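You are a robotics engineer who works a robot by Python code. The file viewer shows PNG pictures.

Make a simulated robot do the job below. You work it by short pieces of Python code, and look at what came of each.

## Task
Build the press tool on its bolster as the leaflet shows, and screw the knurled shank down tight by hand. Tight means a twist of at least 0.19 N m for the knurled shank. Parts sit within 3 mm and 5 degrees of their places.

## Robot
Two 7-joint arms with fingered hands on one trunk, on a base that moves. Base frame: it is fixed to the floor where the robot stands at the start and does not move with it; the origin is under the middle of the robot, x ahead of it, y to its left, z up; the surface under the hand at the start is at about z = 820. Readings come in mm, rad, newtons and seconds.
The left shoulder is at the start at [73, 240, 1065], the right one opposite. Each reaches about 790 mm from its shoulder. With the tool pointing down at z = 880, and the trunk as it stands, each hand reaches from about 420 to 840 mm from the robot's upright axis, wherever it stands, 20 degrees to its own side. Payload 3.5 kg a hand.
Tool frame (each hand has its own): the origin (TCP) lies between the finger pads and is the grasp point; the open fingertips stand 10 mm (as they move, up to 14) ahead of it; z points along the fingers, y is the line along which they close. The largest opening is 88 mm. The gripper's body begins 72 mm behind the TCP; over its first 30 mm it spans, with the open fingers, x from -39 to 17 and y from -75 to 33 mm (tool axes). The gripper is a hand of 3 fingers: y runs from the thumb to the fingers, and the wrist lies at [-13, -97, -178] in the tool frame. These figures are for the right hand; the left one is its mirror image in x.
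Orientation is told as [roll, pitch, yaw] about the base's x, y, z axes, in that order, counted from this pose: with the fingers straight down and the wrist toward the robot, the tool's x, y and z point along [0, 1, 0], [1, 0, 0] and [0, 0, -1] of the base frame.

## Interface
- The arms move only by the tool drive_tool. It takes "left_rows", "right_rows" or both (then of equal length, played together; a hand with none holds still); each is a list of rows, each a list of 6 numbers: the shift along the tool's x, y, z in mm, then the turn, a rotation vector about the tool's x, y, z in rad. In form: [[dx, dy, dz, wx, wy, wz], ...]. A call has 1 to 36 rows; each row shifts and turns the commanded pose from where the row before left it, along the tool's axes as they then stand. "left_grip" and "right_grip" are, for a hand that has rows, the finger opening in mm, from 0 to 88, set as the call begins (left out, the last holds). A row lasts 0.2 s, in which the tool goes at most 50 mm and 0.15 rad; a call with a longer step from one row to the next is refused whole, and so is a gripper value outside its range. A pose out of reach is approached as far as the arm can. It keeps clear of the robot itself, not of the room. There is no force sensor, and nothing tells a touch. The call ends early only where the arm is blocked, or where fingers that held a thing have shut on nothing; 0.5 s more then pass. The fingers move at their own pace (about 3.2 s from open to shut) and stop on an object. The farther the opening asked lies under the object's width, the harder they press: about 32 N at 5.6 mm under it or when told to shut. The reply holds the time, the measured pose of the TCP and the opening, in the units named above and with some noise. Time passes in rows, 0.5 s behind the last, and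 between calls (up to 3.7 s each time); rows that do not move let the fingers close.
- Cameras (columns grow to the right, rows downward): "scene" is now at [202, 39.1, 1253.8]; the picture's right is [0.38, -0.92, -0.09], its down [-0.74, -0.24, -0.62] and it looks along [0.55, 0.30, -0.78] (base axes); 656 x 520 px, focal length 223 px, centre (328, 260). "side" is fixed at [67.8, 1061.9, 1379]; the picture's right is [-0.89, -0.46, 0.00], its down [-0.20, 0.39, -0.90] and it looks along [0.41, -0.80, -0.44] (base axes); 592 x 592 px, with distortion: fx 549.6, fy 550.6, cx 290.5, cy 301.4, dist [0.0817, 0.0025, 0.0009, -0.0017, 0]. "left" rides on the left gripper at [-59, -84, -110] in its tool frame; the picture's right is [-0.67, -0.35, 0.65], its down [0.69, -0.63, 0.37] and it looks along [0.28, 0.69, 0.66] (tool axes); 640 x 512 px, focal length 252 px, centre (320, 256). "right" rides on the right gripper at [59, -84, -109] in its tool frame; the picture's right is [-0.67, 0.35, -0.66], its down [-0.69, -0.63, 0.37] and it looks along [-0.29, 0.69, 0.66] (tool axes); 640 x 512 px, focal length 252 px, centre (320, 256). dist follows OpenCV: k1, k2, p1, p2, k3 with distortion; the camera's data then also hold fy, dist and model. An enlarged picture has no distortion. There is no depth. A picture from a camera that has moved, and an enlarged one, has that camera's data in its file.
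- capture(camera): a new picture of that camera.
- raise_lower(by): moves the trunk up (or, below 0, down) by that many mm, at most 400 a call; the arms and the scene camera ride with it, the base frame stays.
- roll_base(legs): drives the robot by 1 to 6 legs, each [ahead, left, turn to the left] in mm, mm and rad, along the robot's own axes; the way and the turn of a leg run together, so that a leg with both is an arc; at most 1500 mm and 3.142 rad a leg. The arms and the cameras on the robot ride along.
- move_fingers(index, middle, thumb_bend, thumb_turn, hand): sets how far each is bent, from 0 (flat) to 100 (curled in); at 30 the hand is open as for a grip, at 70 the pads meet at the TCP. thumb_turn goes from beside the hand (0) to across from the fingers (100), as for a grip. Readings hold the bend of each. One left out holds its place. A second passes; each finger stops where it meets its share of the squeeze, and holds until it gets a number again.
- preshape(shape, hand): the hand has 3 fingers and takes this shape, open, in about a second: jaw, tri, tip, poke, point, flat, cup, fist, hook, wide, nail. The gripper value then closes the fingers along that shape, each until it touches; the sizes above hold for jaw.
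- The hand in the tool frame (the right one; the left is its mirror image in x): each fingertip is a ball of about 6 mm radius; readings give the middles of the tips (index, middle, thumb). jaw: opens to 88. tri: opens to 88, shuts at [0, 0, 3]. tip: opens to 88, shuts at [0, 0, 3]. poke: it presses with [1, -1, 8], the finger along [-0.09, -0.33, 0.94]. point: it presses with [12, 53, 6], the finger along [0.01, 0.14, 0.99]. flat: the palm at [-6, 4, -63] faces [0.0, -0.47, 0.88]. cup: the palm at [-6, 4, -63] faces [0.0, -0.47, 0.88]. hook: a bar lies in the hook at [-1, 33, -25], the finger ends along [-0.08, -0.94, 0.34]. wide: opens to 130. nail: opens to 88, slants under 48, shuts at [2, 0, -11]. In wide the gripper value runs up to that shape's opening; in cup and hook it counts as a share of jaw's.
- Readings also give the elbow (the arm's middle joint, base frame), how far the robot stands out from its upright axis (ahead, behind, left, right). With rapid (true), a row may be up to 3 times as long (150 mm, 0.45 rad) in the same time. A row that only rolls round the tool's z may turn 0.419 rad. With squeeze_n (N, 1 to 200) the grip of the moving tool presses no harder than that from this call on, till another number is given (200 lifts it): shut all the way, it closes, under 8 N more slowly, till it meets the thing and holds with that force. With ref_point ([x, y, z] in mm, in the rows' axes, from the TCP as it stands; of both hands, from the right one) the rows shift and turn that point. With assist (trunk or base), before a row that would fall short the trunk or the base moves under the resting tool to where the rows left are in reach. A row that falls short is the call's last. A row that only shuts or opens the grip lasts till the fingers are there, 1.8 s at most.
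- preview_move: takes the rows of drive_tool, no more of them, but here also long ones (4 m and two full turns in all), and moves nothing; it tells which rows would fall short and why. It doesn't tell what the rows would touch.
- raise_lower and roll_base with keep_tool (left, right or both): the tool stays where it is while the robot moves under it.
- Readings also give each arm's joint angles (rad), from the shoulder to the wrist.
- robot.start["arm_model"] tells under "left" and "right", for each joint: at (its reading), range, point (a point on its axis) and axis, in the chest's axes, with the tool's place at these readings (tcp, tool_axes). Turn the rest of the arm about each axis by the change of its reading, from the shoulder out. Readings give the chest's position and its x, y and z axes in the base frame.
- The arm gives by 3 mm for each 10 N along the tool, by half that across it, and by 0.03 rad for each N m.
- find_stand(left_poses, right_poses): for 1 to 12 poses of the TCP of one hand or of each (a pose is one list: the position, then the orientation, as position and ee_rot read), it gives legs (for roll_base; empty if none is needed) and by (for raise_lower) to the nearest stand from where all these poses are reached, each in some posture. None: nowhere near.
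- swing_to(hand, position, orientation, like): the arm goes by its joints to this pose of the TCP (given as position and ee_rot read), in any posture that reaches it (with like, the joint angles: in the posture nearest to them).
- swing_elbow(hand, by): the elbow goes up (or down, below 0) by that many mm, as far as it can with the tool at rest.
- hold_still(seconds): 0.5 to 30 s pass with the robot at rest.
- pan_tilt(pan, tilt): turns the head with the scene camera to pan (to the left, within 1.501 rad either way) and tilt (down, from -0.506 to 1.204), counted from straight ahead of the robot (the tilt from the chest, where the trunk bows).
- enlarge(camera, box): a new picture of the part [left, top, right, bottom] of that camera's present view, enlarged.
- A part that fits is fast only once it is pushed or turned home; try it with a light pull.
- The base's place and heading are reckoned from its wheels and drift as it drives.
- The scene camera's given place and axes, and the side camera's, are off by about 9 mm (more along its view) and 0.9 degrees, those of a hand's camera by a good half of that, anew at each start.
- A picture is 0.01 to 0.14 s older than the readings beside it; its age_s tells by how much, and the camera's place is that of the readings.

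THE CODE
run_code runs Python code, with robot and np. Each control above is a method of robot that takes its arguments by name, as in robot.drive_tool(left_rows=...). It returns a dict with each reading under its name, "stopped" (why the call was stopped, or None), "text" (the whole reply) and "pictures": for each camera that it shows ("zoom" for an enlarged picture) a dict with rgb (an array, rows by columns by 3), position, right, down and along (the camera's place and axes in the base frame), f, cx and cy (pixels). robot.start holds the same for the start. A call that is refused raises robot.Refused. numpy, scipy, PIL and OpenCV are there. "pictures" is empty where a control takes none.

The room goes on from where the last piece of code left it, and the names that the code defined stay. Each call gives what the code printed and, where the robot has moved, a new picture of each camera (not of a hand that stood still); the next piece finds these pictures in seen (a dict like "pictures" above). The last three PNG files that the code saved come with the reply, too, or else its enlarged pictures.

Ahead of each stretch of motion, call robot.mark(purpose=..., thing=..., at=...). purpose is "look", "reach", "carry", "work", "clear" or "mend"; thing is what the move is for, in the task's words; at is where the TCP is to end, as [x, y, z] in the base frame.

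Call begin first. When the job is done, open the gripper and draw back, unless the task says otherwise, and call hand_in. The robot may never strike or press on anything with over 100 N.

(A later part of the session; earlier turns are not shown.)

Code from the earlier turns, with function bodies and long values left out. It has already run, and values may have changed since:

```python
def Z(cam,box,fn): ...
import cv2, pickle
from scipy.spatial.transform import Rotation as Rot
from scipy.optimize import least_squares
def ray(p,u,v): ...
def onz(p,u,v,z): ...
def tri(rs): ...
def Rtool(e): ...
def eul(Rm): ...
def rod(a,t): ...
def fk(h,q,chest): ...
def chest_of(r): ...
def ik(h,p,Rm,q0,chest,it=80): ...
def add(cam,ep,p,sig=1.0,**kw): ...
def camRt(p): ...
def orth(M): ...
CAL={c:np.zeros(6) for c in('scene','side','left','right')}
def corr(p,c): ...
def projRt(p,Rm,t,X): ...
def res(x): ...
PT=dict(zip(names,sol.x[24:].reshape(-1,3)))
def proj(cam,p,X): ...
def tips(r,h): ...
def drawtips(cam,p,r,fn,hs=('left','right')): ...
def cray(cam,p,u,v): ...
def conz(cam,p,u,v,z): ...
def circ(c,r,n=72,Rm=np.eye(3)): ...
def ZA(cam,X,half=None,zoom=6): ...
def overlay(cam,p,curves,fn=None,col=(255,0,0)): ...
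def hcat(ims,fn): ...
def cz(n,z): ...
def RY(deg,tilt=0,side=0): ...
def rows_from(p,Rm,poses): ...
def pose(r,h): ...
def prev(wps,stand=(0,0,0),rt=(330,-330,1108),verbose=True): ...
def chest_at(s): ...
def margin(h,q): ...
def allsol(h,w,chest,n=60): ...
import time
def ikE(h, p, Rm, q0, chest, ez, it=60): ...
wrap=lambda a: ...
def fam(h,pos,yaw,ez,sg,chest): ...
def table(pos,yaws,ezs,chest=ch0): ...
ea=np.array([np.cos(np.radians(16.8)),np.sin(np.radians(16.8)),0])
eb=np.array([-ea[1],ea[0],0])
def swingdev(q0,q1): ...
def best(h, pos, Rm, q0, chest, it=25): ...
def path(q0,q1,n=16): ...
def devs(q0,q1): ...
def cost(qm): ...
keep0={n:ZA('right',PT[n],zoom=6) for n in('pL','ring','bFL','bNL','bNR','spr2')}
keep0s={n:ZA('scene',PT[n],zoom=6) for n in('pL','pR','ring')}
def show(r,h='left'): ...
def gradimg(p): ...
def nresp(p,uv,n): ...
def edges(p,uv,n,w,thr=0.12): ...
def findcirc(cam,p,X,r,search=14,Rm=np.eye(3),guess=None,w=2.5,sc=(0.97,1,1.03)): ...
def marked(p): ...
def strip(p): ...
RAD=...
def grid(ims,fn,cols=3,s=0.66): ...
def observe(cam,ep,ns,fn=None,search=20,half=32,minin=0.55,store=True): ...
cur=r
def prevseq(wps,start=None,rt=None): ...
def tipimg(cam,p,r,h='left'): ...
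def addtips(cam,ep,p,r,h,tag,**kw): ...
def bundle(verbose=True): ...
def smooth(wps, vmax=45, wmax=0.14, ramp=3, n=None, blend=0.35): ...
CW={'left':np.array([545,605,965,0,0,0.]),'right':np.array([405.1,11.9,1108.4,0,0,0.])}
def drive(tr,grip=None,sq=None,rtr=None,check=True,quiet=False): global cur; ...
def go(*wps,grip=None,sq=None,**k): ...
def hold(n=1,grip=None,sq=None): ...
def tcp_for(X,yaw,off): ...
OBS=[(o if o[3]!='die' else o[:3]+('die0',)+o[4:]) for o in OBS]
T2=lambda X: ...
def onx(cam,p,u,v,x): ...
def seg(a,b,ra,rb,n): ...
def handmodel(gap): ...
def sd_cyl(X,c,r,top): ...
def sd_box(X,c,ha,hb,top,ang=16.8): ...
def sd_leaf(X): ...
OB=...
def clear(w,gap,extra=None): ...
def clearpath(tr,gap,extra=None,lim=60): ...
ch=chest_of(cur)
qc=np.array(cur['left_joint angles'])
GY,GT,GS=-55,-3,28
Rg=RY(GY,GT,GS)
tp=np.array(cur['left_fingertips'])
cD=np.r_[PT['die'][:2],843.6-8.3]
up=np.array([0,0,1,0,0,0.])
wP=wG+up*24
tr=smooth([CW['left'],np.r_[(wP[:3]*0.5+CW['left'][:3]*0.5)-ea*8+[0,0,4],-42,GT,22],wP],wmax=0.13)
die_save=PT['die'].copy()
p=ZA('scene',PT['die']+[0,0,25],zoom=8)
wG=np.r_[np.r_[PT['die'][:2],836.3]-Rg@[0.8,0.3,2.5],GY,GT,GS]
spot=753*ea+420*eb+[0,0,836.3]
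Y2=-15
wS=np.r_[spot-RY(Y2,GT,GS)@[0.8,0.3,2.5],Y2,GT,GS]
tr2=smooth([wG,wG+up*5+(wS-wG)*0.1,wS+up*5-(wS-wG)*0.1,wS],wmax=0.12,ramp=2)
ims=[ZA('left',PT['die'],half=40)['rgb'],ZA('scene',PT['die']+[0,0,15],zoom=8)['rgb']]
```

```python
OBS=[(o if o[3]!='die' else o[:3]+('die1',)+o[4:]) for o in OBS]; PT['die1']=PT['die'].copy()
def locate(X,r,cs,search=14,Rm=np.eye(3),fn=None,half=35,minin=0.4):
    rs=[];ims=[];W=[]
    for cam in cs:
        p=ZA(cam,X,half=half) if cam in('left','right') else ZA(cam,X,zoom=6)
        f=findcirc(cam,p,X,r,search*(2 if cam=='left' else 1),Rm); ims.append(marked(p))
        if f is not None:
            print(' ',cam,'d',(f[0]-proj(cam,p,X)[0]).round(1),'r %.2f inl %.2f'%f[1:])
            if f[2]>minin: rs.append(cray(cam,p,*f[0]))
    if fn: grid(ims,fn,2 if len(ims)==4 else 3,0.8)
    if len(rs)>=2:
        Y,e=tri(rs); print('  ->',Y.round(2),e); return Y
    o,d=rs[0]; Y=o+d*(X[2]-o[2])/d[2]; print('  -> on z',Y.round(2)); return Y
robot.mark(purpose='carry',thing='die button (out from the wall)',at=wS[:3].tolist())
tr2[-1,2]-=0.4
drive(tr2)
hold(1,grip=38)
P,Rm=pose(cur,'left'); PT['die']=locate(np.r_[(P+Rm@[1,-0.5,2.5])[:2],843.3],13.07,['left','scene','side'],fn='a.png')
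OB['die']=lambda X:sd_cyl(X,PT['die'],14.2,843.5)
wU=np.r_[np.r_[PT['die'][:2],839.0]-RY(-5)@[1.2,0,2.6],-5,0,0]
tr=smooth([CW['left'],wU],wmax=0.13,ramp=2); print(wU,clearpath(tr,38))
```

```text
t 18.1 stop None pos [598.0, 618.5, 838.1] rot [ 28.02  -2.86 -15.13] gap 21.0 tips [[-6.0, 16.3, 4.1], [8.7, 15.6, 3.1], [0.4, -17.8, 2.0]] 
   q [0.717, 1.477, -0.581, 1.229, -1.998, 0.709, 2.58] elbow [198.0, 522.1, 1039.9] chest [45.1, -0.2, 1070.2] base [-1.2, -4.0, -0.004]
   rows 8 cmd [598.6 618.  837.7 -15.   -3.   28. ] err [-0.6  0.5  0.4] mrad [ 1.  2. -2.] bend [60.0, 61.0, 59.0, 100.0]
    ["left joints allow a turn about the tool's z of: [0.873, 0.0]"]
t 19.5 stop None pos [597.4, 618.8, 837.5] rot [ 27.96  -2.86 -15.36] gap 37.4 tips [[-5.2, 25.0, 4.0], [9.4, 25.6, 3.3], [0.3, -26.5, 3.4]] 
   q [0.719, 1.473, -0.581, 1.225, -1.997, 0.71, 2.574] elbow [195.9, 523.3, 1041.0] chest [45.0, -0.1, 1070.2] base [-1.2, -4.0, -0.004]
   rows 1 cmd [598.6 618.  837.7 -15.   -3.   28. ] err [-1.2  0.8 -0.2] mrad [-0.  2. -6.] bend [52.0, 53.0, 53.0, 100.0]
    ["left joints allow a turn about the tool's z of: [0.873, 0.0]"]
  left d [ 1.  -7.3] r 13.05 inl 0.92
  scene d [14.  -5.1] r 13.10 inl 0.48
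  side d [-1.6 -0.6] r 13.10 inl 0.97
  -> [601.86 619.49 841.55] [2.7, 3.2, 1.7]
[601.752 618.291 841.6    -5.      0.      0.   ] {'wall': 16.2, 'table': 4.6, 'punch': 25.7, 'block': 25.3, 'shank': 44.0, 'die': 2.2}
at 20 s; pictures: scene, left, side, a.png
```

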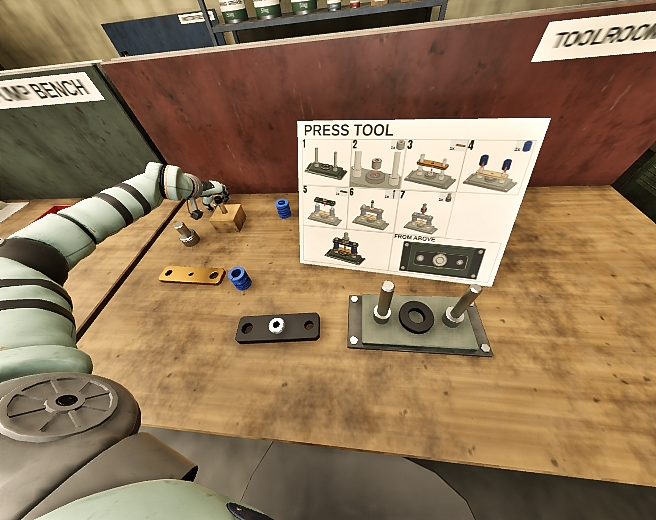

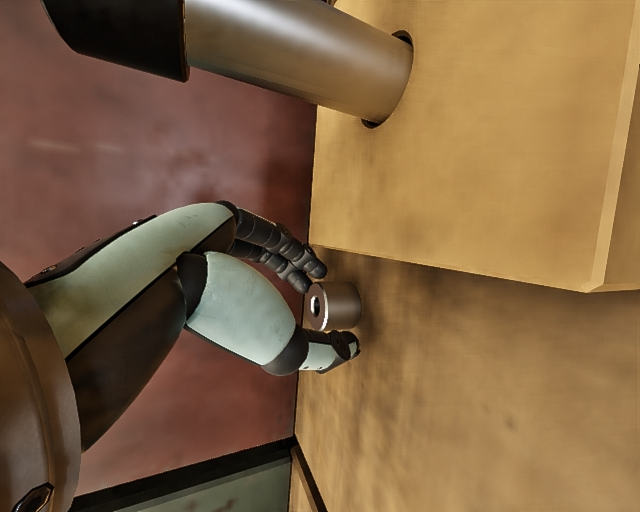

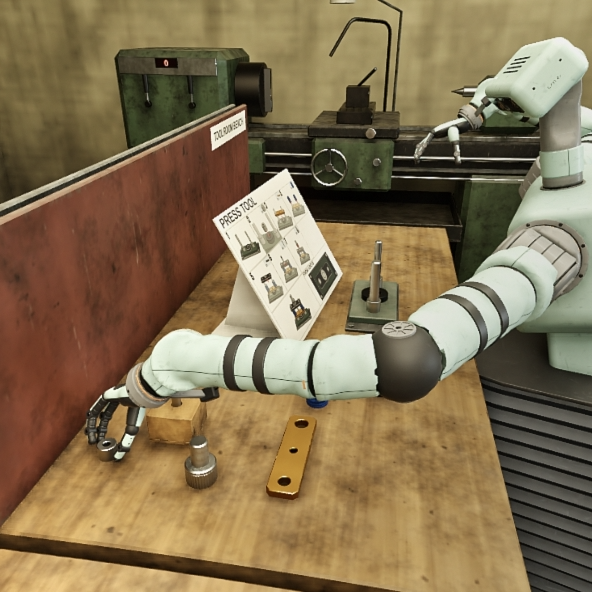

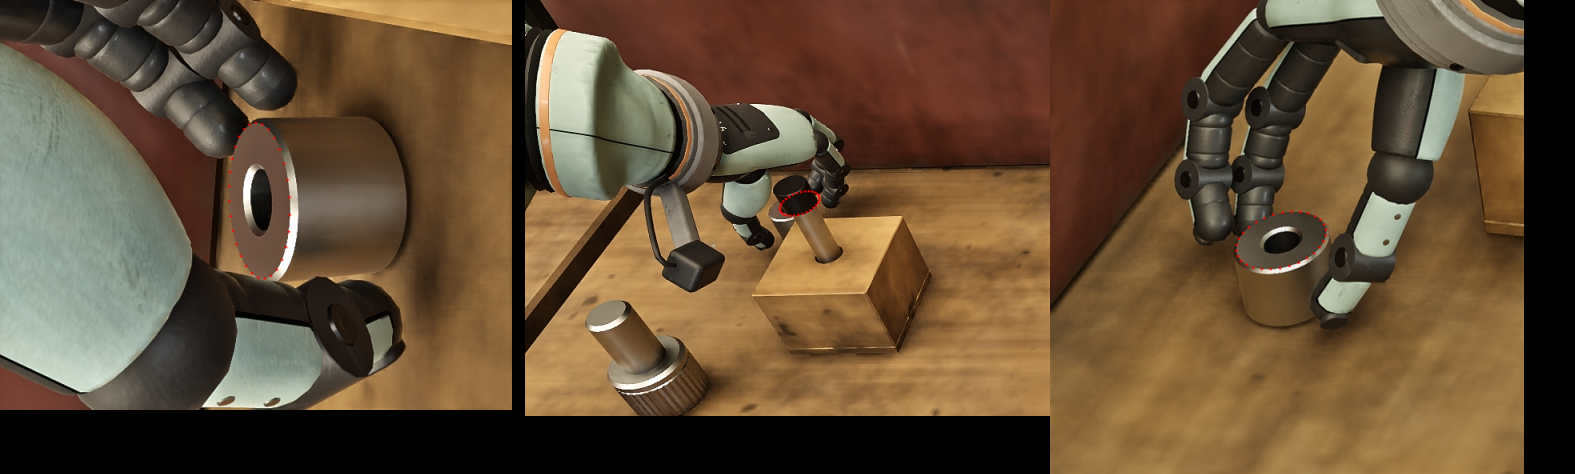

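```python
PT['die']=locate(np.r_[(P+Rm@[1,-0.5,2.5])[:2],843.3],13.07,['left','side'])
wU=np.r_[np.r_[PT['die'][:2],838.5]-RY(-5)@[1.0,0,3.0],-5,0,0]
tr=smooth([CW['left'],wU],wmax=0.13,ramp=2); print(wU,clearpath(tr,38))
robot.mark(purpose='reach',thing='die button',at=wU[:3].tolist())
drive(tr)
hold(1,grip=0,sq=16)
print(tips(cur,'left')-PT['die'])
Xd=locate(PT['die'],13.07,['left','side'],fn='a.png'); P,Rm=pose(cur,'left'); print(Rm.T@(Xd-P))
```

```text
left d [ 1.  -7.3] r 13.05 inl 0.92
  side d [-1.7 -0.6] r 13.10 inl 0.98
  -> [598.6  620.47 842.79] [0.0, 0.0]
[598.512 619.474 841.5    -5.      0.      0.   ] {'wall': 18.9, 'table': 4.6, 'punch': 25.9, 'block': 25.4, 'shank': 43.7, 'die': 3.1}
t 21.1 stop None pos [597.2, 620.3, 841.8] rot [-0.34  0.17 -5.21] gap 37.2 tips [[-5.2, 25.0, 4.0], [9.4, 25.6, 3.3], [0.3, -26.5, 3.4]] 
   q [1.0, 1.316, -0.597, 0.696, -1.7, 1.183, 2.18] elbow [252.8, 493.8, 1034.4] chest [45.3, -0.1, 1070.2] base [-1.2, -4.0, -0.004]
   rows 6 cmd [598.5 619.5 841.5  -5.    0.    0. ] err [-1.3  0.8  0.3] mrad [-6.  4. -4.] bend [52.0, 53.0, 53.0, 100.0]
    ["left joints allow a turn about the tool's z of: [0.175, -0.349]"]
t 22.6 stop None pos [597.2, 620.5, 841.9] rot [-0.11  0.23 -5.16] gap 17.9 tips [[-4.1, 15.0, 4.4], [10.2, 15.3, 2.8], [-0.2, -18.1, 3.1]] 
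   q [1.0, 1.316, -0.597, 0.7, -1.702, 1.182, 2.183] elbow [252.8, 493.8, 1034.4] chest [45.3, -0.1, 1070.2] base [-1.2, -4.0, -0.004]
   rows 1 cmd [598.5 619.5 841.5  -5.    0.    0. ] err [-1.3  1.   0.4] mrad [-2.  4. -3.] bend [61.0, 62.0, 60.0, 100.0]
    ["left joints allow a turn about the tool's z of: [0.175, -0.349]"]
[[ 13.153  -5.409  -5.345]
 [ 14.743   8.809  -3.775]
 [-19.457   1.452  -3.92 ]]
  left d [1.4 7.6] r 13.23 inl 0.69
  side d [-0.7  2.2] r 12.98 inl 0.62
  -> [598.03 621.09 842.58] [0.3, 0.3]
[ 0.657  0.767 -0.68 ]
at 23 s; pictures: scene, left, side, a.png
```

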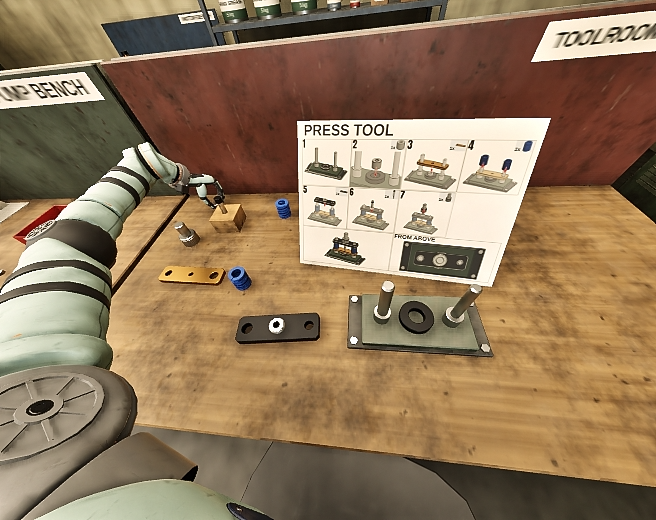

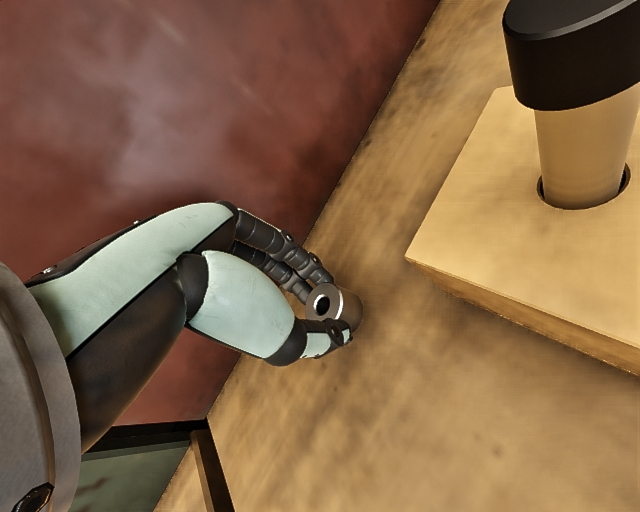

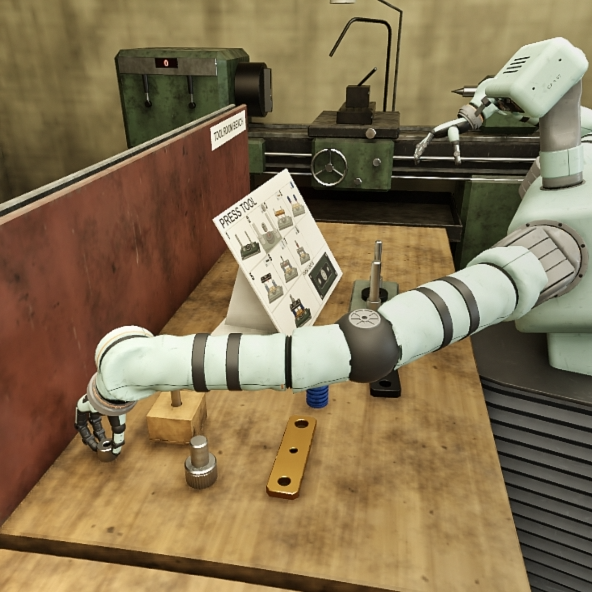

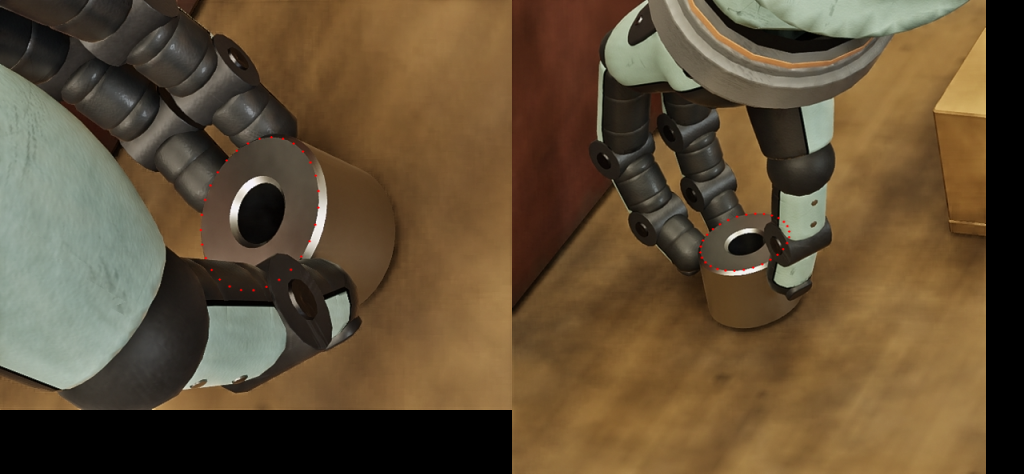

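```python
OB.pop('die'); offD=Rm.T@(Xd-P)
BC=(PT['pL']+PT['pR'])/2; print(BC,PT['ring'])
YB=-163.1
wH=np.r_[np.r_[BC[:2],892]-RY(YB)@offD,YB,0,0]
c0=CW['left']
tr=smooth([c0,[c0[0]-6,c0[1]-2,975,-8],[455,300,1025,-90],[wH[0],wH[1],1025,YB],wH],blend=0.3)
ex=np.array([[0,0,8,19.]])
print(len(tr),clearpath(tr,28,ex))
assert min(v for k,v in clearpath(tr,28,ex).items() if k!='table')>8
robot.mark(purpose='carry',thing='die button',at=[float(wH[0]),float(wH[1]),868])
drive(tr)
ims=observe('left',5,['pR','ring'])+observe('scene',5,['pL','pR'],search=8)+observe('right',5,['pL','pR'],search=12,half=50)
grid(ims,'a.png')
P,Rm=pose(cur,'left'); Xd=locate(P+Rm@offD,13.07,['left','scene','right'],fn='b.png'); print(Rm.T@(Xd-P))
```

```text
[408.199 -15.724 959.143] [407.859 -15.982 858.505]
28 {'wall': 21.4, 'table': 4.4, 'punch': 43.5, 'block': 39.0, 'pL': 29.8, 'pR': 23.9}
t 29.5 stop None pos [409.0, -13.4, 889.9] rot [  -0.23    0.06 -163.24] gap 17.1 tips [[-4.1, 15.0, 4.4], [9.1, 15.0, 3.4], [-0.2, -18.1, 3.1]] 
   q [1.609, 0.538, -1.114, 1.552, -1.728, 2.014, 1.005] elbow [403.6, 269.8, 1040.8] chest [45.5, -1.3, 1069.5] base [-1.2, -4.0, -0.004]
   rows 28 cmd [ 408.7  -14.9  891.3 -163.1    0.     0. ] err [ 0.3  1.5 -1.4] mrad [ 4.  0. -2.] bend [61.0, 62.0, 59.0, 100.0]
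    ["left joints allow a turn about the tool's z of: [4.712, -1.745]"]
left pR d [-17.8  21.3] r 5.32 inl 0.38 f 945
left ring d [-9.3  1.8] r 14.83 inl 0.54 f 1333
scene pL d [0.  0.2] r 7.53 inl 0.96 f 1341
scene pR d [ 0.8 -0.7] r 5.52 inl 0.88 f 1328
right pL d [-10.3  -2.6] r 7.56 inl 0.93 f 1657
right pR d [-9.1 -3.5] r 5.54 inl 0.94 f 1679
  left d [-12.9  16.8] r 13.42 inl 0.53
  scene d [-0.5 -6.9] r 13.71 inl 0.54
  right d [  0.5 -15.3] r 13.55 inl 0.68
  -> [410.3  -14.15 892.77] [1.3, 1.0, 0.5]
[ 1.079 -1.033 -2.872]
at 29 s; pictures: scene, left, side, a.png, b.png
```

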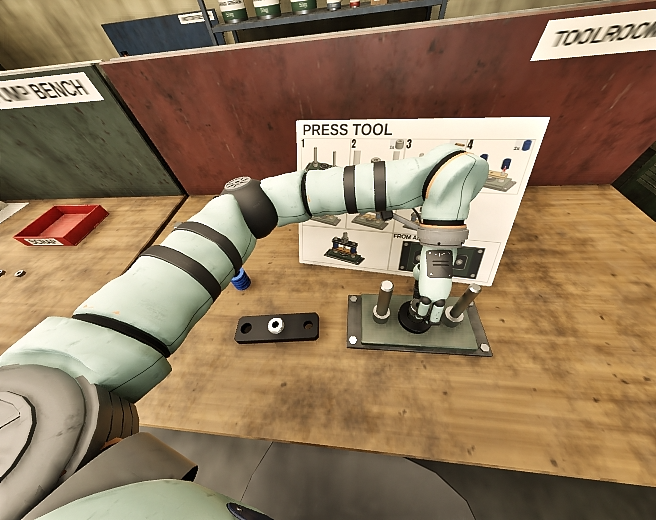

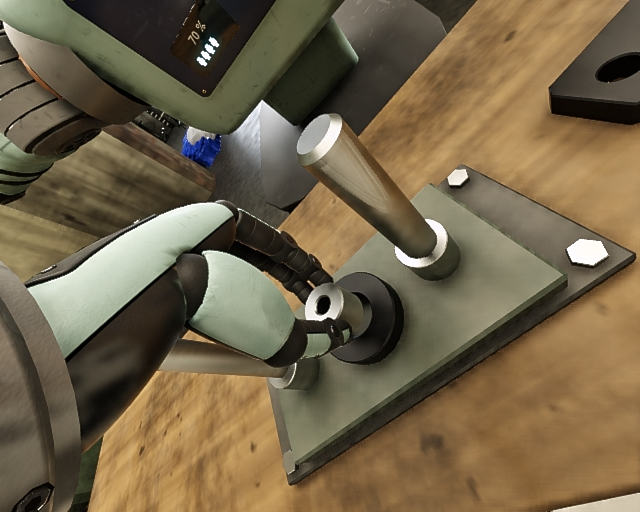

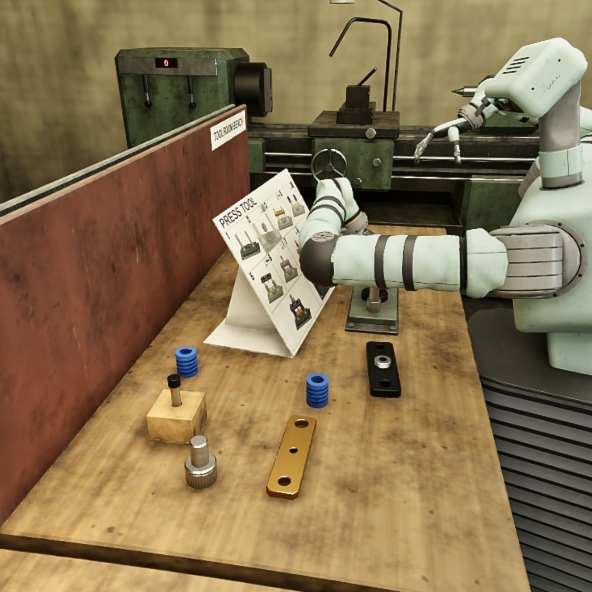

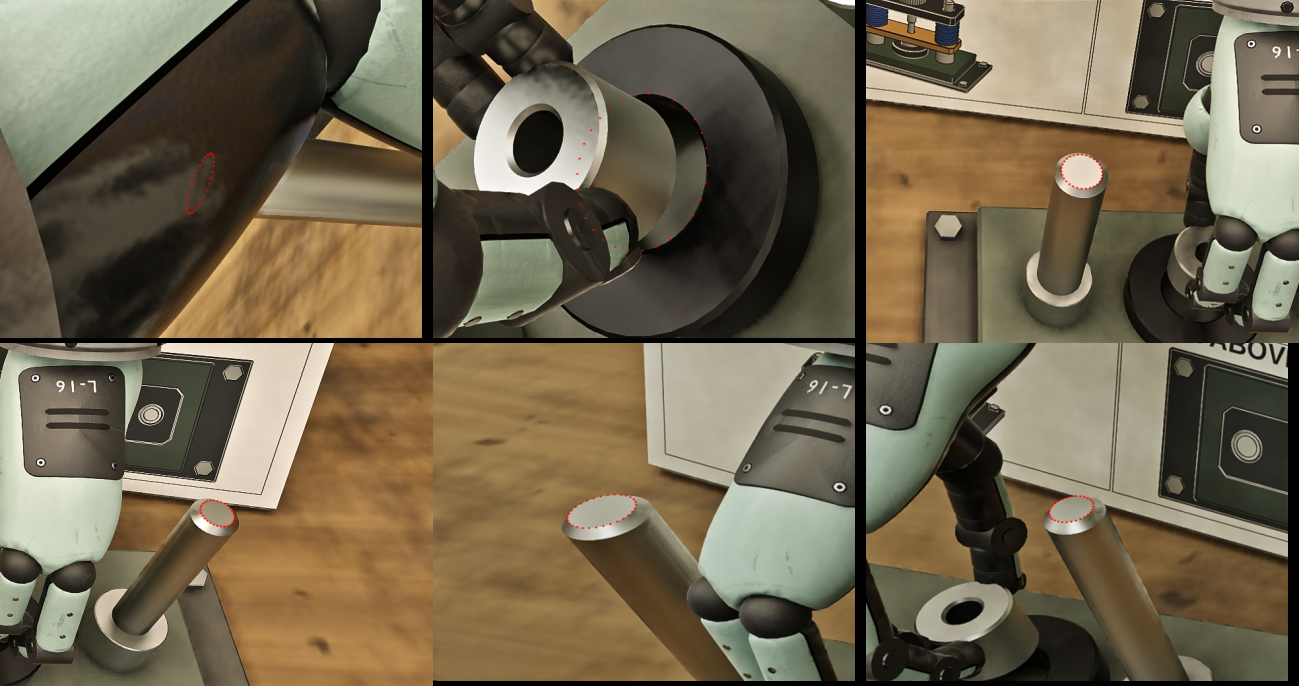

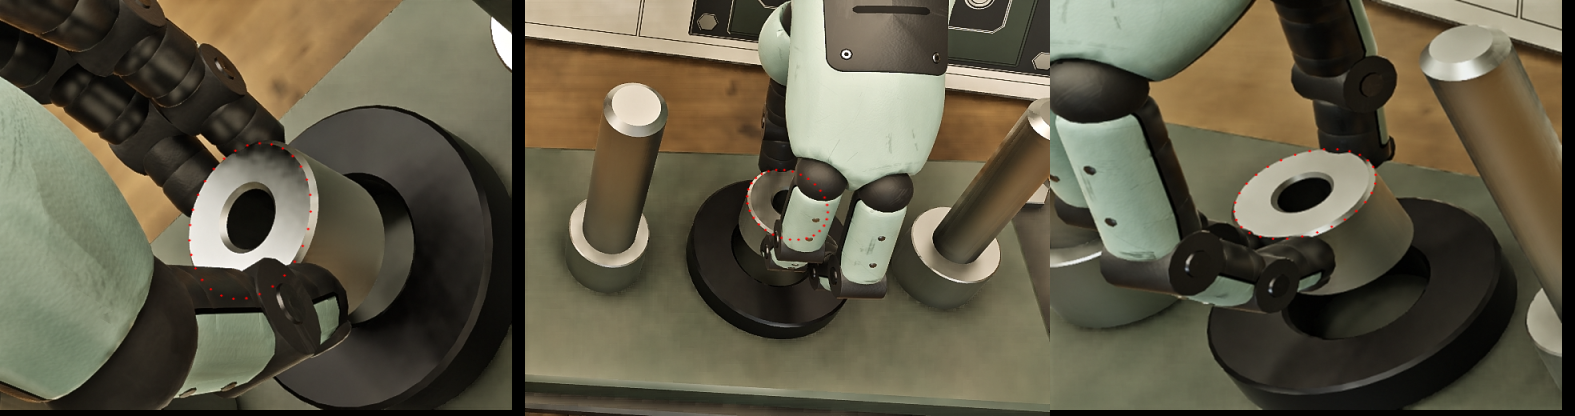

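```python
DIM=dict(bx=BC[0],by=BC[1],bang=106.9,hs=62.0,ztop=959.1,rL=10.,rR=8.,pch=2.5,rc=14.,zc=869.6,cch=0.6,zb=846.6,ro=30.,ri=14.25,zr=858.6,rch=1.0,och=0.8,
 dr=14.07,dh=21.,dch=1.0,dri=4.9,dich=1.1)
def prof(name,d):
    if name in('pL','pR'):
        r=d['rL'] if name=='pL' else d['rR']
        return [(0,d['ztop']),(r-d['pch'],d['ztop']),(r,d['ztop']-d['pch']),(r,d['zc']),(d['rc']-d['cch'],d['zc']),(d['rc'],d['zc']-d['cch']),(d['rc'],d['zb']),(0,d['zb'])]
    if name=='ring': return [(d['ri'],d['zb']),(d['ri'],d['zr']-d['rch']),(d['ri']+d['rch'],d['zr']),(d['ro']-d['och'],d['zr']),(d['ro'],d['zr']-d['och']),(d['ro'],d['zb'])]
    if name=='die': return [(d['dri'],0),(d['dri'],d['dh']-d['dich']),(d['dri']+d['dich'],d['dh']),(d['dr']-d['dch'],d['dh']),(d['dr'],d['dh']-d['dch']),(d['dr'],d['dch']),(d['dr']-d['dch'],0)]
    return PROF[name](d)
PROF={}; PLATE={}
def ppose(name,d):
    u=np.array([np.cos(np.radians(d['bang'])),np.sin(np.radians(d['bang'])),0]); c=np.array([d['bx'],d['by'],0])
    if name in('pL','pR','ring'): return c+u*d['hs']*{'pL':1,'pR':-1,'ring':0}[name],np.eye(3)
    k='black' if name=='boss' else name
    return np.array([d[k+'.x'],d[k+'.y'],d[k+'.z']]),Rot.from_rotvec(np.radians([d[k+'.rx'],d[k+'.ry'],0])).as_matrix()@rod([0,0,1],np.radians(d.get(k+'.rz',0)))
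def setpose(d,name,t,Rm=np.eye(3),rz=None):
    z=Rm[:,2]; d.update({name+'.x':t[0],name+'.y':t[1],name+'.z':t[2],name+'.rx':np.degrees(-np.arcsin(z[1])),name+'.ry':np.degrees(np.arcsin(z[0]))})
    d[name+'.rz']=np.degrees(np.arctan2(Rm[1,0],Rm[0,0])) if rz is None else rz
_a=np.linspace(0,2*np.pi,48,endpoint=False); _C=np.c_[np.cos(_a),np.sin(_a),0*_a]; _T=np.c_[-np.sin(_a),np.cos(_a),0*_a]; _s=np.linspace(.06,.94,14)
def samples(name,d,o):
    t,Rm=ppose(name,d); ol=Rm.T@(o-t); Ps=[];Ts=[]
    if name in PLATE:
        g=PLATE[name](d)
        for ins,z in((g['e'],g['h']),(0,g['h']-g['e']),(0,g['e'])):
            L_,W_,c=g['L']-ins,g['W']-ins,g['c']-0.586*ins; V=np.array([(L_,W_-c),(L_-c,W_),(-L_+c,W_),(-L_,W_-c),(-L_,c-W_),(c-L_,-W_),(L_-c,-W_),(L_,c-W_)])
            for i,n in enumerate((3,40,3,14,3,40,3,14)):
                a,b=np.r_[V[i],z],np.r_[V[(i+1)%8],z]; Ps.append(a+np.outer((np.arange(n)+.7)/(n+.4),b-a)); Ts.append(np.tile((b-a)/np.linalg.norm(b-a),(n,1)))
        for x,r_,hc in g['holes']:
            for rr,z in((r_+hc,g['h']),(r_,g['h']-hc),(r_,hc)): Ps.append(_C*rr+[x,0,z]); Ts.append(_T)
    else:
        pr=prof(name,d)
        for r_,z in pr:
            if r_>0: Ps.append(_C*r_+[0,0,z]); Ts.append(_T)
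        D_=np.hypot(*ol[:2]); az=np.arctan2(ol[1],ol[0])
        for (r1,z1),(r2,z2) in zip(pr[:-1],pr[1:]):
            if r1==r2 and r1>0 and z2<z1:
                for sg in(1,-1):
                    a=az+sg*np.arccos(min(1,r1/D_)); Ps.append(np.c_[np.full(14,r1*np.cos(a)),np.full(14,r1*np.sin(a)),z1+(z2-z1)*_s]); Ts.append(np.tile([0,0,1.],(14,1)))
    return np.vstack(Ps)@Rm.T+t,np.vstack(Ts)@Rm.T
def inside(name,d,X):
    t,Rm=ppose(name,d); Y=(X-t)@Rm
    if name in PLATE:
        g=PLATE[name](d); x,y,z=Y.T; m=np.minimum(np.minimum(g['L']-abs(x),g['W']-abs(y)),(g['L']+g['W']-g['c']-abs(x)-abs(y))*.707); zz=np.minimum(z,g['h']-z)
        ins=(m>.1)&(zz>.1)&(m+zz>g['e']+.15)
        for hx,r_,hc in g['holes']:
            m=np.hypot(x-hx,y)-r_; ins&=(m>.1)&(m+zz>hc+.15)
        return ins
    pr=np.array(prof(name,d)); z0=pr[:,1].min()-1; k=10
    M=np.zeros((int((pr[:,1].max()-z0+1)*k),int((pr[:,0].max()+2)*k)),np.uint8); cv2.fillPoly(M,[np.round(np.c_[np.where(pr[:,0]==0,-1,pr[:,0])*k,(pr[:,1]-z0)*k]).astype(np.int32)],1); M=cv2.erode(M,np.ones((3,3),np.uint8))
    i=np.round((Y[:,2]-z0)*k).astype(int); j=np.round(np.hypot(Y[:,0],Y[:,1])*k).astype(int); ok=(i>=0)&(i<M.shape[0])&(j<M.shape[1]); out=np.zeros(len(X),bool); out[ok]=M[i[ok],j[ok]]>0
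    return out
_st=np.r_[np.arange(.4,6,.4),np.arange(6,130,1.5)]
def armspheres(r):
    P,Rm=pose(r,'left'); H=handmodel(r['left_finger_gap']+4); H=np.c_[P+H[:,:3]@Rm.T,H[:,3]]
    pts=fk('left',r['left_joint angles'],chest_of(r))[2]
    return np.vstack([H,seg(pts[1],pts[3],42,42,12),seg(pts[3],pts[5],40,38,12)])
def visible(Pw,o,parts,d,H):
    D_=o-Pw; L_=np.linalg.norm(D_,axis=1); D_=D_/L_[:,None]
    V=H[None,:,:3]-Pw[:,None]; t=np.einsum('nkj,nj->nk',V,D_); vis=~(((V**2).sum(2)-t*t<H[None,:,3]**2)&(t>0)&(t<L_[:,None]-25)).any(1)
    idx=np.where(vis)[0]; X=(Pw[idx,None]+np.minimum(_st[None,:],L_[idx,None])[...,None]*D_[idx,None]).reshape(-1,3); occ=np.zeros(len(X),bool)
    for n in parts: occ|=inside(n,d,X)
    vis[idx]=~occ.reshape(len(idx),len(_st)).any(1); return vis
def shots(spec):
    return [ZA(c,X,half=h) if c in('left','right') else ZA(c,X,zoom=h) for c,X,h in spec]
def fit(pics,parts,d,free,groups,fn=None,search=None,sig=None,camsd=(.5,.004),r=None,its=4,s=0.8):
    d=dict(d); cs=sorted({p['cam'] for p in pics}); E={c:np.zeros(6) for c in cs}; H=armspheres(r or cur); d0=np.array([d[k] for k in free])
    sg=np.array([(sig or {}).get(k,5. if '.' in k else 1.) for k in free]); pe=np.repeat(camsd,3)
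    def projall(p,d,E):
        Rm,t=corr(p,CAL[p['cam']]+E[p['cam']]); S_=[samples(n,d,t) for n in parts]
        return Rm,t,np.vstack([a for a,b in S_]),np.vstack([b for a,b in S_]),np.concatenate([[i]*len(a[0]) for i,a in enumerate(S_)])
    for it in range(its):
        M=[]
        for p in pics:
            Rm,t,Pw,Tw,pid=projall(p,d,E); uv=projRt(p,Rm,t,Pw); tt=projRt(p,Rm,t,Pw+.05*Tw)-uv; n=np.c_[tt[:,1],-tt[:,0]]; n/=np.linalg.norm(n,axis=1)[:,None]+1e-12
            Hh,W=p['rgb'].shape[:2]; ok=(uv[:,0]>6)&(uv[:,0]<W-6)&(uv[:,1]>6)&(uv[:,1]<Hh-6)&(((Pw-t)@Rm)[:,2]>15)
            ok[ok]=visible(Pw[ok],t,parts,d,H); uv0=uv.copy(); used=np.zeros(len(uv),bool)
            for gi,g in enumerate(groups):
                m=ok&np.isin(pid,[parts.index(a) for a in g]); used|=m
                if it<2 and m.sum()>8:
                    ppm=p['f']/np.median(((Pw[m]-t)@Rm)[:,2]); sr=min(30,((search or [2.5]*9)[gi] if it==0 else 0.8)*ppm); gg=np.arange(-round(sr),round(sr)+.1,1.); G=np.stack(np.meshgrid(gg,gg),-1).reshape(-1,2)
                    ii=np.where(m)[0]; ii=ii[::max(1,len(ii)//150)]
                    v=np.sqrt(np.minimum(nresp(p,uv[ii][None]+G[:,None],n[ii][None]),1.5)).mean(1); uv0[m]+=G[v.argmax()]
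            ii=np.where(used)[0]; off,g2=edges(p,uv0[ii],n[ii],3.0 if it<2 else 2.0,0.15); M.append((ii[g2],(uv0[ii]+off[:,None]*n[ii])[g2],n[ii][g2],ii,pid))
        def res(x,split=False):
            dd=dict(d); dd.update(zip(free,x[:len(free)])); EE=dict(zip(cs,x[len(free):].reshape(-1,6))); out=[]
            for p,(ii,e,n,_,_) in zip(pics,M):
                Rm,t,Pw,_,_=projall(p,dd,EE); out.append(((projRt(p,Rm,t,Pw[ii])-e)*n).sum(1))
            if split: return out
            e=np.concatenate(out); e=np.sign(e)*0.6*np.sqrt(np.log1p((e/0.6)**2))/1.0
            return np.r_[e,(x[:len(free)]-d0)/sg,(x[len(free):].reshape(-1,6)/pe).ravel()]
        x0=np.r_[[d[k] for k in free],np.ravel([E[c] for c in cs])]
        so=least_squares(res,x0,x_scale='jac',max_nfev=8); d.update(zip(free,so.x[:len(free)])); E=dict(zip(cs,so.x[len(free):].reshape(-1,6)))
    sd=np.sqrt(np.diag(np.linalg.pinv(so.jac.T@so.jac))); print(' '.join('%s=%.2f(%.2f)'%(k,d[k],a) for k,a in zip(free,sd)))
    ims=[]
    for p,(ii,e,n,al,pid),rs in zip(pics,M,res(so.x,True)):
        Rm,t,Pw,_,_=projall(p,d,E); uv=projRt(p,Rm,t,Pw); good=set(ii[abs(rs)<0.9]); im=(255*(p['rgb']/255.)**0.75).astype(np.uint8)
        for i in al: cv2.circle(im,(int(uv[i,0]*16),int(uv[i,1]*16)),16,(0,255,0) if i in good else (255,0,0),-1,cv2.LINE_AA,4)
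        ims.append(im); print('  ',p['cam'],E[p['cam']][:3].round(1),(E[p['cam']][3:]*1000).round(1),{a:'%d/%d'%(sum(pid[i]==k for i in good),(pid[al]==k).sum()) for k,a in enumerate(parts) if (pid[al]==k).any()})
    if fn: grid(ims,fn,2 if len(ims) in(2,4) else 3,s)
    d['_E']=E
    return d
P5=lambda n:[n+'.'+k for k in('x','y','z','rx','ry')]
BOL=['pL','pR','ring']
C3=np.r_[BC[:2],875]
pics=shots([('left',C3,45),('left',np.r_[PT['pL'][:2],915],62),('scene',C3+[0,0,15],5),('right',C3+[0,0,10],60),('right',np.r_[BC[:2],925],90),('side',C3,6)])
d=dict(DIM); setpose(d,'die',Xd-[0.5,-0.5,21.5])
t0=time.time()
d=fit(pics,BOL+['die'],d,P5('die')+['hs','rL','rR','pch','rc','zc','zb','ro','ri','zr','dr','dh','dri'],[BOL,['die']],'a.png'); print(time.time()-t0)
```

```text
die.x=411.46(0.05) die.y=-14.75(0.04) die.z=869.92(0.10) die.rx=-1.77(0.10) die.ry=-2.09(0.14) hs=61.98(0.05) rL=9.97(0.02) rR=7.98(0.02) pch=2.50(0.02) rc=15.02(0.02) zc=870.05(0.09) zb=845.65(0.11) ro=29.87(0.03) ri=14.21(0.03) zr=858.89(0.10) dr=14.05(0.02) dh=22.26(0.06) dri=5.06(0.02)
   left [ 1.1 -0.5 -0.5] [ 0.1  1.  -1.9] {'pL': '53/65', 'pR': '32/35', 'ring': '132/169', 'die': '168/191'}
   left [ 1.1 -0.5 -0.5] [ 0.1  1.  -1.9] {'pL': '214/253', 'ring': '85/118', 'die': '168/191'}
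   scene [0.3 0.4 0.4] [ 0.2 -0.4 -0.9] {'pL': '215/272', 'pR': '188/234', 'ring': '120/164', 'die': '75/99'}
   right [0.1 0.1 0.1] [ 0.   3.  -1.6] {'pL': '47/54', 'pR': '176/212', 'ring': '163/199', 'die': '198/217'}
   right [0.1 0.1 0.1] [ 0.   3.  -1.6] {'pL': '146/168', 'pR': '226/273', 'ring': '165/199', 'die': '198/217'}
   side [ 0.   0.  -0.1] [-0.4  0.   0.3] {'pL': '126/158', 'pR': '0/5', 'ring': '126/150', 'die': '12/22'}
6.248606443405151
at 29 s; pictures: a.png
```

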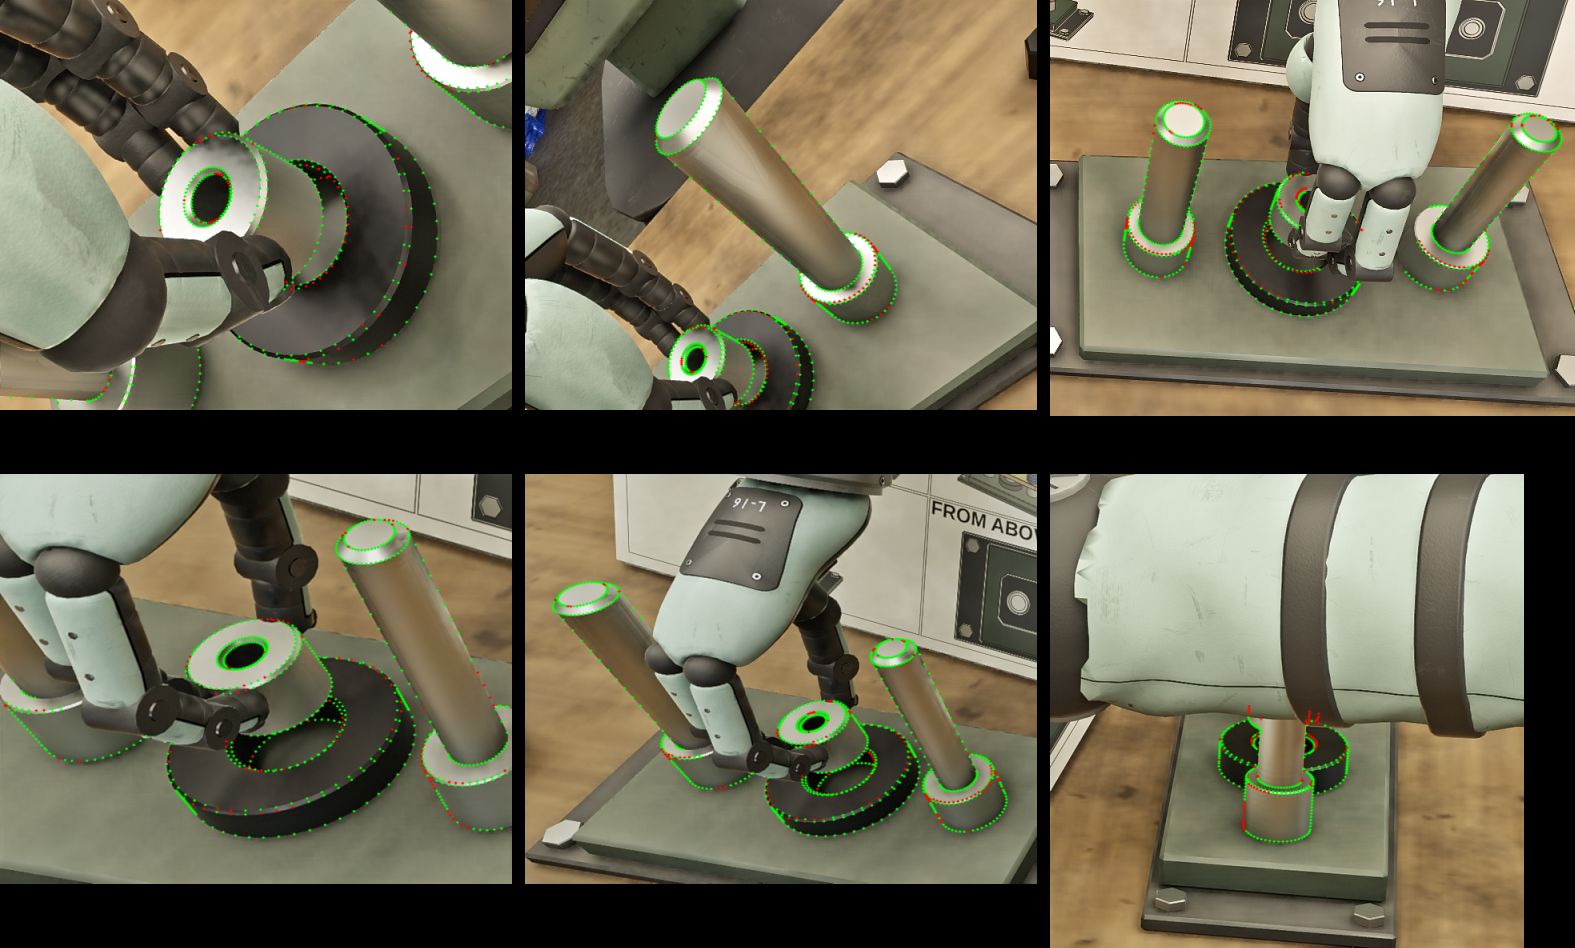

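```python
DIM.update(rc=15.,zc=870.,zb=845.7,ro=29.95,ri=14.2,zr=858.8,dr=14.02,dh=22.1,dri=5.05,cch=0.8)
def W_of(p,Rm,near):
    s,t,y=np.degrees(eul(Rm)); y=near+(y-near+180)%360-180; return np.r_[p,y,t,s]
def align(a,b):
    v=np.cross(a,b); n=np.linalg.norm(v); return np.eye(3) if n<1e-9 else rod(v/n,np.arctan2(n,a@b))
def aim(d,name,target,rz=None,axis=np.array([0,0,1.]),gain=1.0):
    t,Rp=ppose(name,d); dR=align(Rp[:,2],axis)
    if gain!=1: dR=Rot.from_rotvec(Rot.from_matrix(dR).as_rotvec()*gain).as_matrix()
    if rz is not None: dR=rod([0,0,1],np.radians((rz-d[name+'.rz']+180)%360-180))@dR
    c=CW['left']; return W_of(np.array(target)+dR@(c[:3]-t),dR@RY(*c[3:]),c[3])
def inhand(d,name):
    P,Rm=pose(cur,'left'); t,Rp=ppose(name,d); return Rm.T@(t-P),Rm.T@Rp
def predict(d,name,ih):
    P,Rm=pose(cur,'left'); d=dict(d); d.update(DIM); setpose(d,name,P+Rm@ih[0],Rm@ih[1]); return d
ih=inhand(d,'die')
w=aim(d,'die',[BC[0],BC[1],860.6]); print(w)
go(w,vmax=5,ramp=1)
def fitdie():
    global d,ih
    pics=shots([('left',C3,55),('scene',C3+[0,0,15],5),('right',C3+[0,0,10],60),('side',C3,6)])
    d=fit(pics,BOL+['die'],predict(d,'die',ih),P5('die'),[BOL,['die']],'a.png',s=0.7); ih=inhand(d,'die'); print('off',round(d['die.x']-BC[0],2),round(d['die.y']-BC[1],2),'inhand',ih[0].round(2))
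fitdie()
```

```text
[ 406.268  -16.51   882.067 -163.07    -1.49    -2.303]
t 30.5 stop None pos [406.5, -14.8, 880.6] rot [  -2.29   -1.38 -163.18] gap 17.1 tips [[-4.1, 15.0, 4.4], [9.1, 15.0, 3.4], [-0.2, -18.1, 3.1]] 
   q [1.607, 0.515, -1.138, 1.518, -1.723, 2.03, 0.997] elbow [402.2, 264.8, 1034.3] chest [45.5, -1.3, 1069.5] base [-1.2, -4.0, -0.004]
   rows 3 cmd [ 406.3  -16.5  882.1 -163.1   -1.5   -2.3] err [ 0.2  1.7 -1.5] mrad [ 0. -2. -2.] bend [61.0, 62.0, 59.0, 100.0]
    ["left joints allow a turn about the tool's z of: [4.712, -1.745]"]
die.x=407.81(0.06) die.y=-15.77(0.05) die.z=861.30(0.04) die.rx=-0.25(0.13) die.ry=-0.25(0.17)
   left [-0.3  0.  -0.4] [-0.2  0.5 -3.4] {'pL': '66/111', 'pR': '67/87', 'ring': '120/154', 'die': '177/192'}
   scene [0.4 0.4 0.2] [ 0.2 -0.6 -0.8] {'pL': '206/273', 'pR': '182/228', 'ring': '97/134', 'die': '85/111'}
   right [ 0.3  0.1 -0.1] [-0.   2.9 -1.5] {'pL': '33/47', 'pR': '175/213', 'ring': '138/167', 'die': '198/218'}
   side [ 0.   0.  -0.1] [-0.4  0.   0.6] {'pL': '130/159', 'ring': '109/134', 'die': '25/25'}
off -0.39 -0.05 inhand [ 2.08 -1.44 19.2 ]
at 30 s; pictures: scene, left, side, a.png
```

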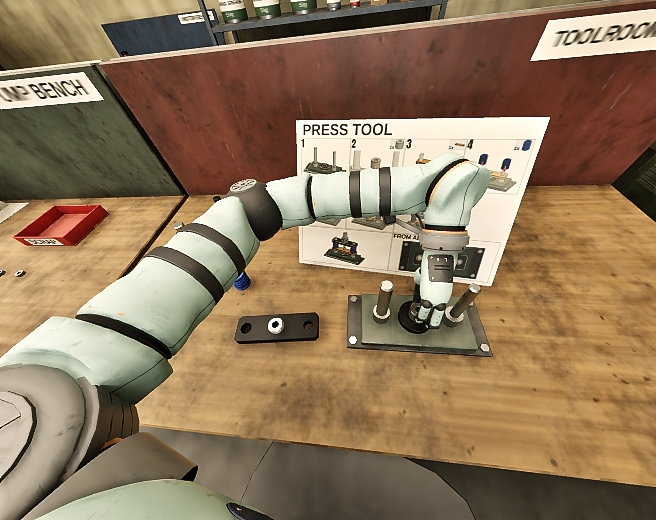

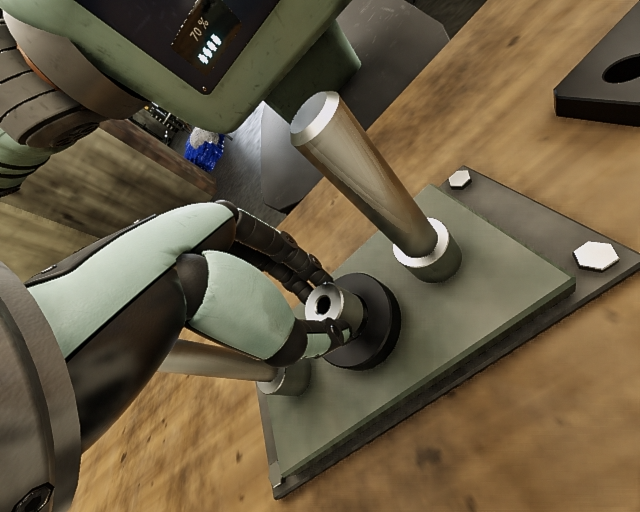

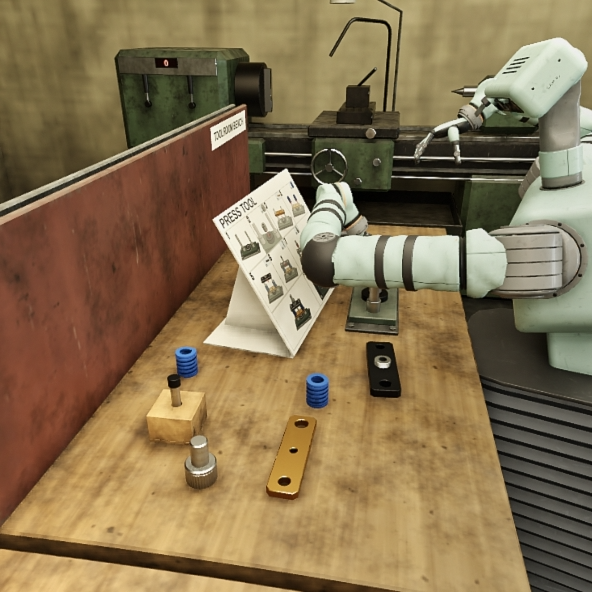

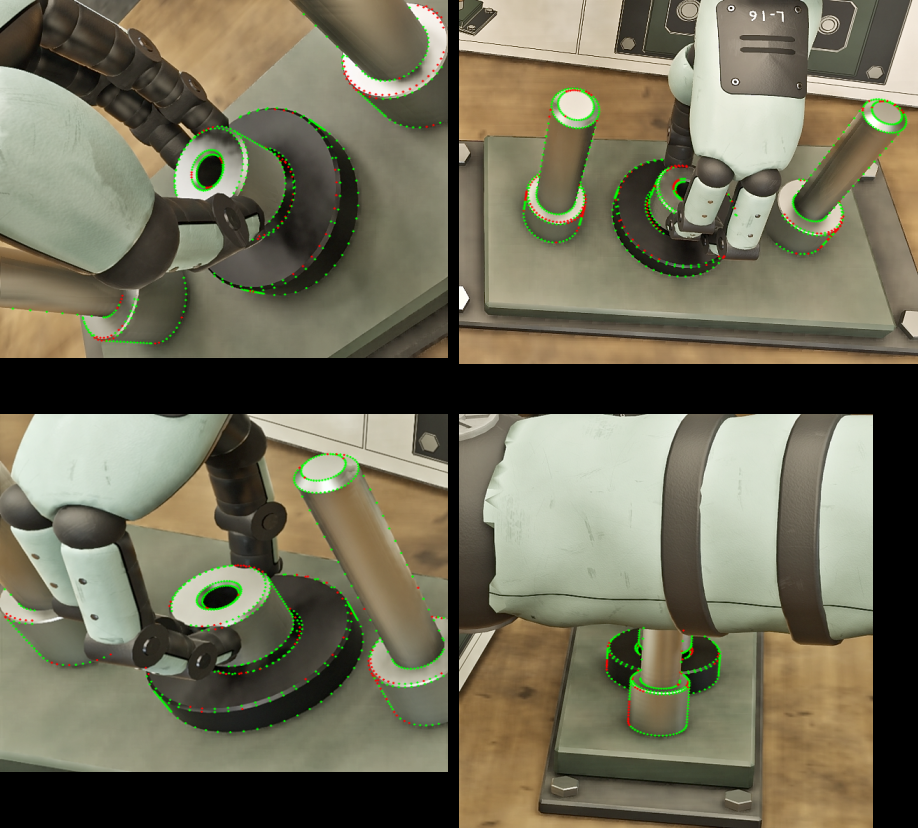

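```python
w=aim(d,'die',[BC[0],BC[1],849.6]); go(w,vmax=3.5,ramp=1); fitdie()
```

```text
t 31.9 stop None pos [406.1, -15.9, 869.2] rot [  -2.92   -1.66 -163.24] gap 17.1 tips [[-4.1, 15.0, 4.4], [9.1, 15.0, 3.4], [-0.2, -18.1, 3.1]] 
   q [1.597, 0.501, -1.157, 1.497, -1.73, 2.023, 0.986] elbow [401.3, 262.4, 1033.1] chest [45.4, -1.2, 1069.5] base [-1.2, -4.0, -0.004]
   rows 5 cmd [ 406.7  -16.6  870.4 -163.1   -1.7   -2.6] err [-0.6  0.7 -1.2] mrad [ 5.  2. -3.] bend [61.0, 62.0, 59.0, 100.0]
    ["left joints allow a turn about the tool's z of: [4.712, -1.745]"]
die.x=408.16(0.08) die.y=-16.02(0.07) die.z=849.68(0.04) die.rx=0.68(0.16) die.ry=0.03(0.22)
   left [ 0.6 -0.7  0.2] [ 2.5  3.3 -1.1] {'pL': '67/123', 'pR': '71/87', 'ring': '121/146', 'die': '156/174'}
   scene [0.4 0.4 0.2] [ 0.1 -1.  -1.1] {'pL': '202/273', 'pR': '185/225', 'ring': '92/127', 'die': '84/109'}
   right [ 0.1  0.1 -0.2] [ 0.3  3.  -1.7] {'pL': '43/56', 'pR': '174/213', 'ring': '134/154', 'die': '168/189'}
   side [ 0.  -0.1 -0.1] [-0.5  0.   0.2] {'pL': '128/159', 'ring': '93/114', 'die': '8/26'}
off -0.03 -0.3 inhand [ 1.7  -2.51 19.39]
at 32 s; pictures: scene, left, side, a.png
```

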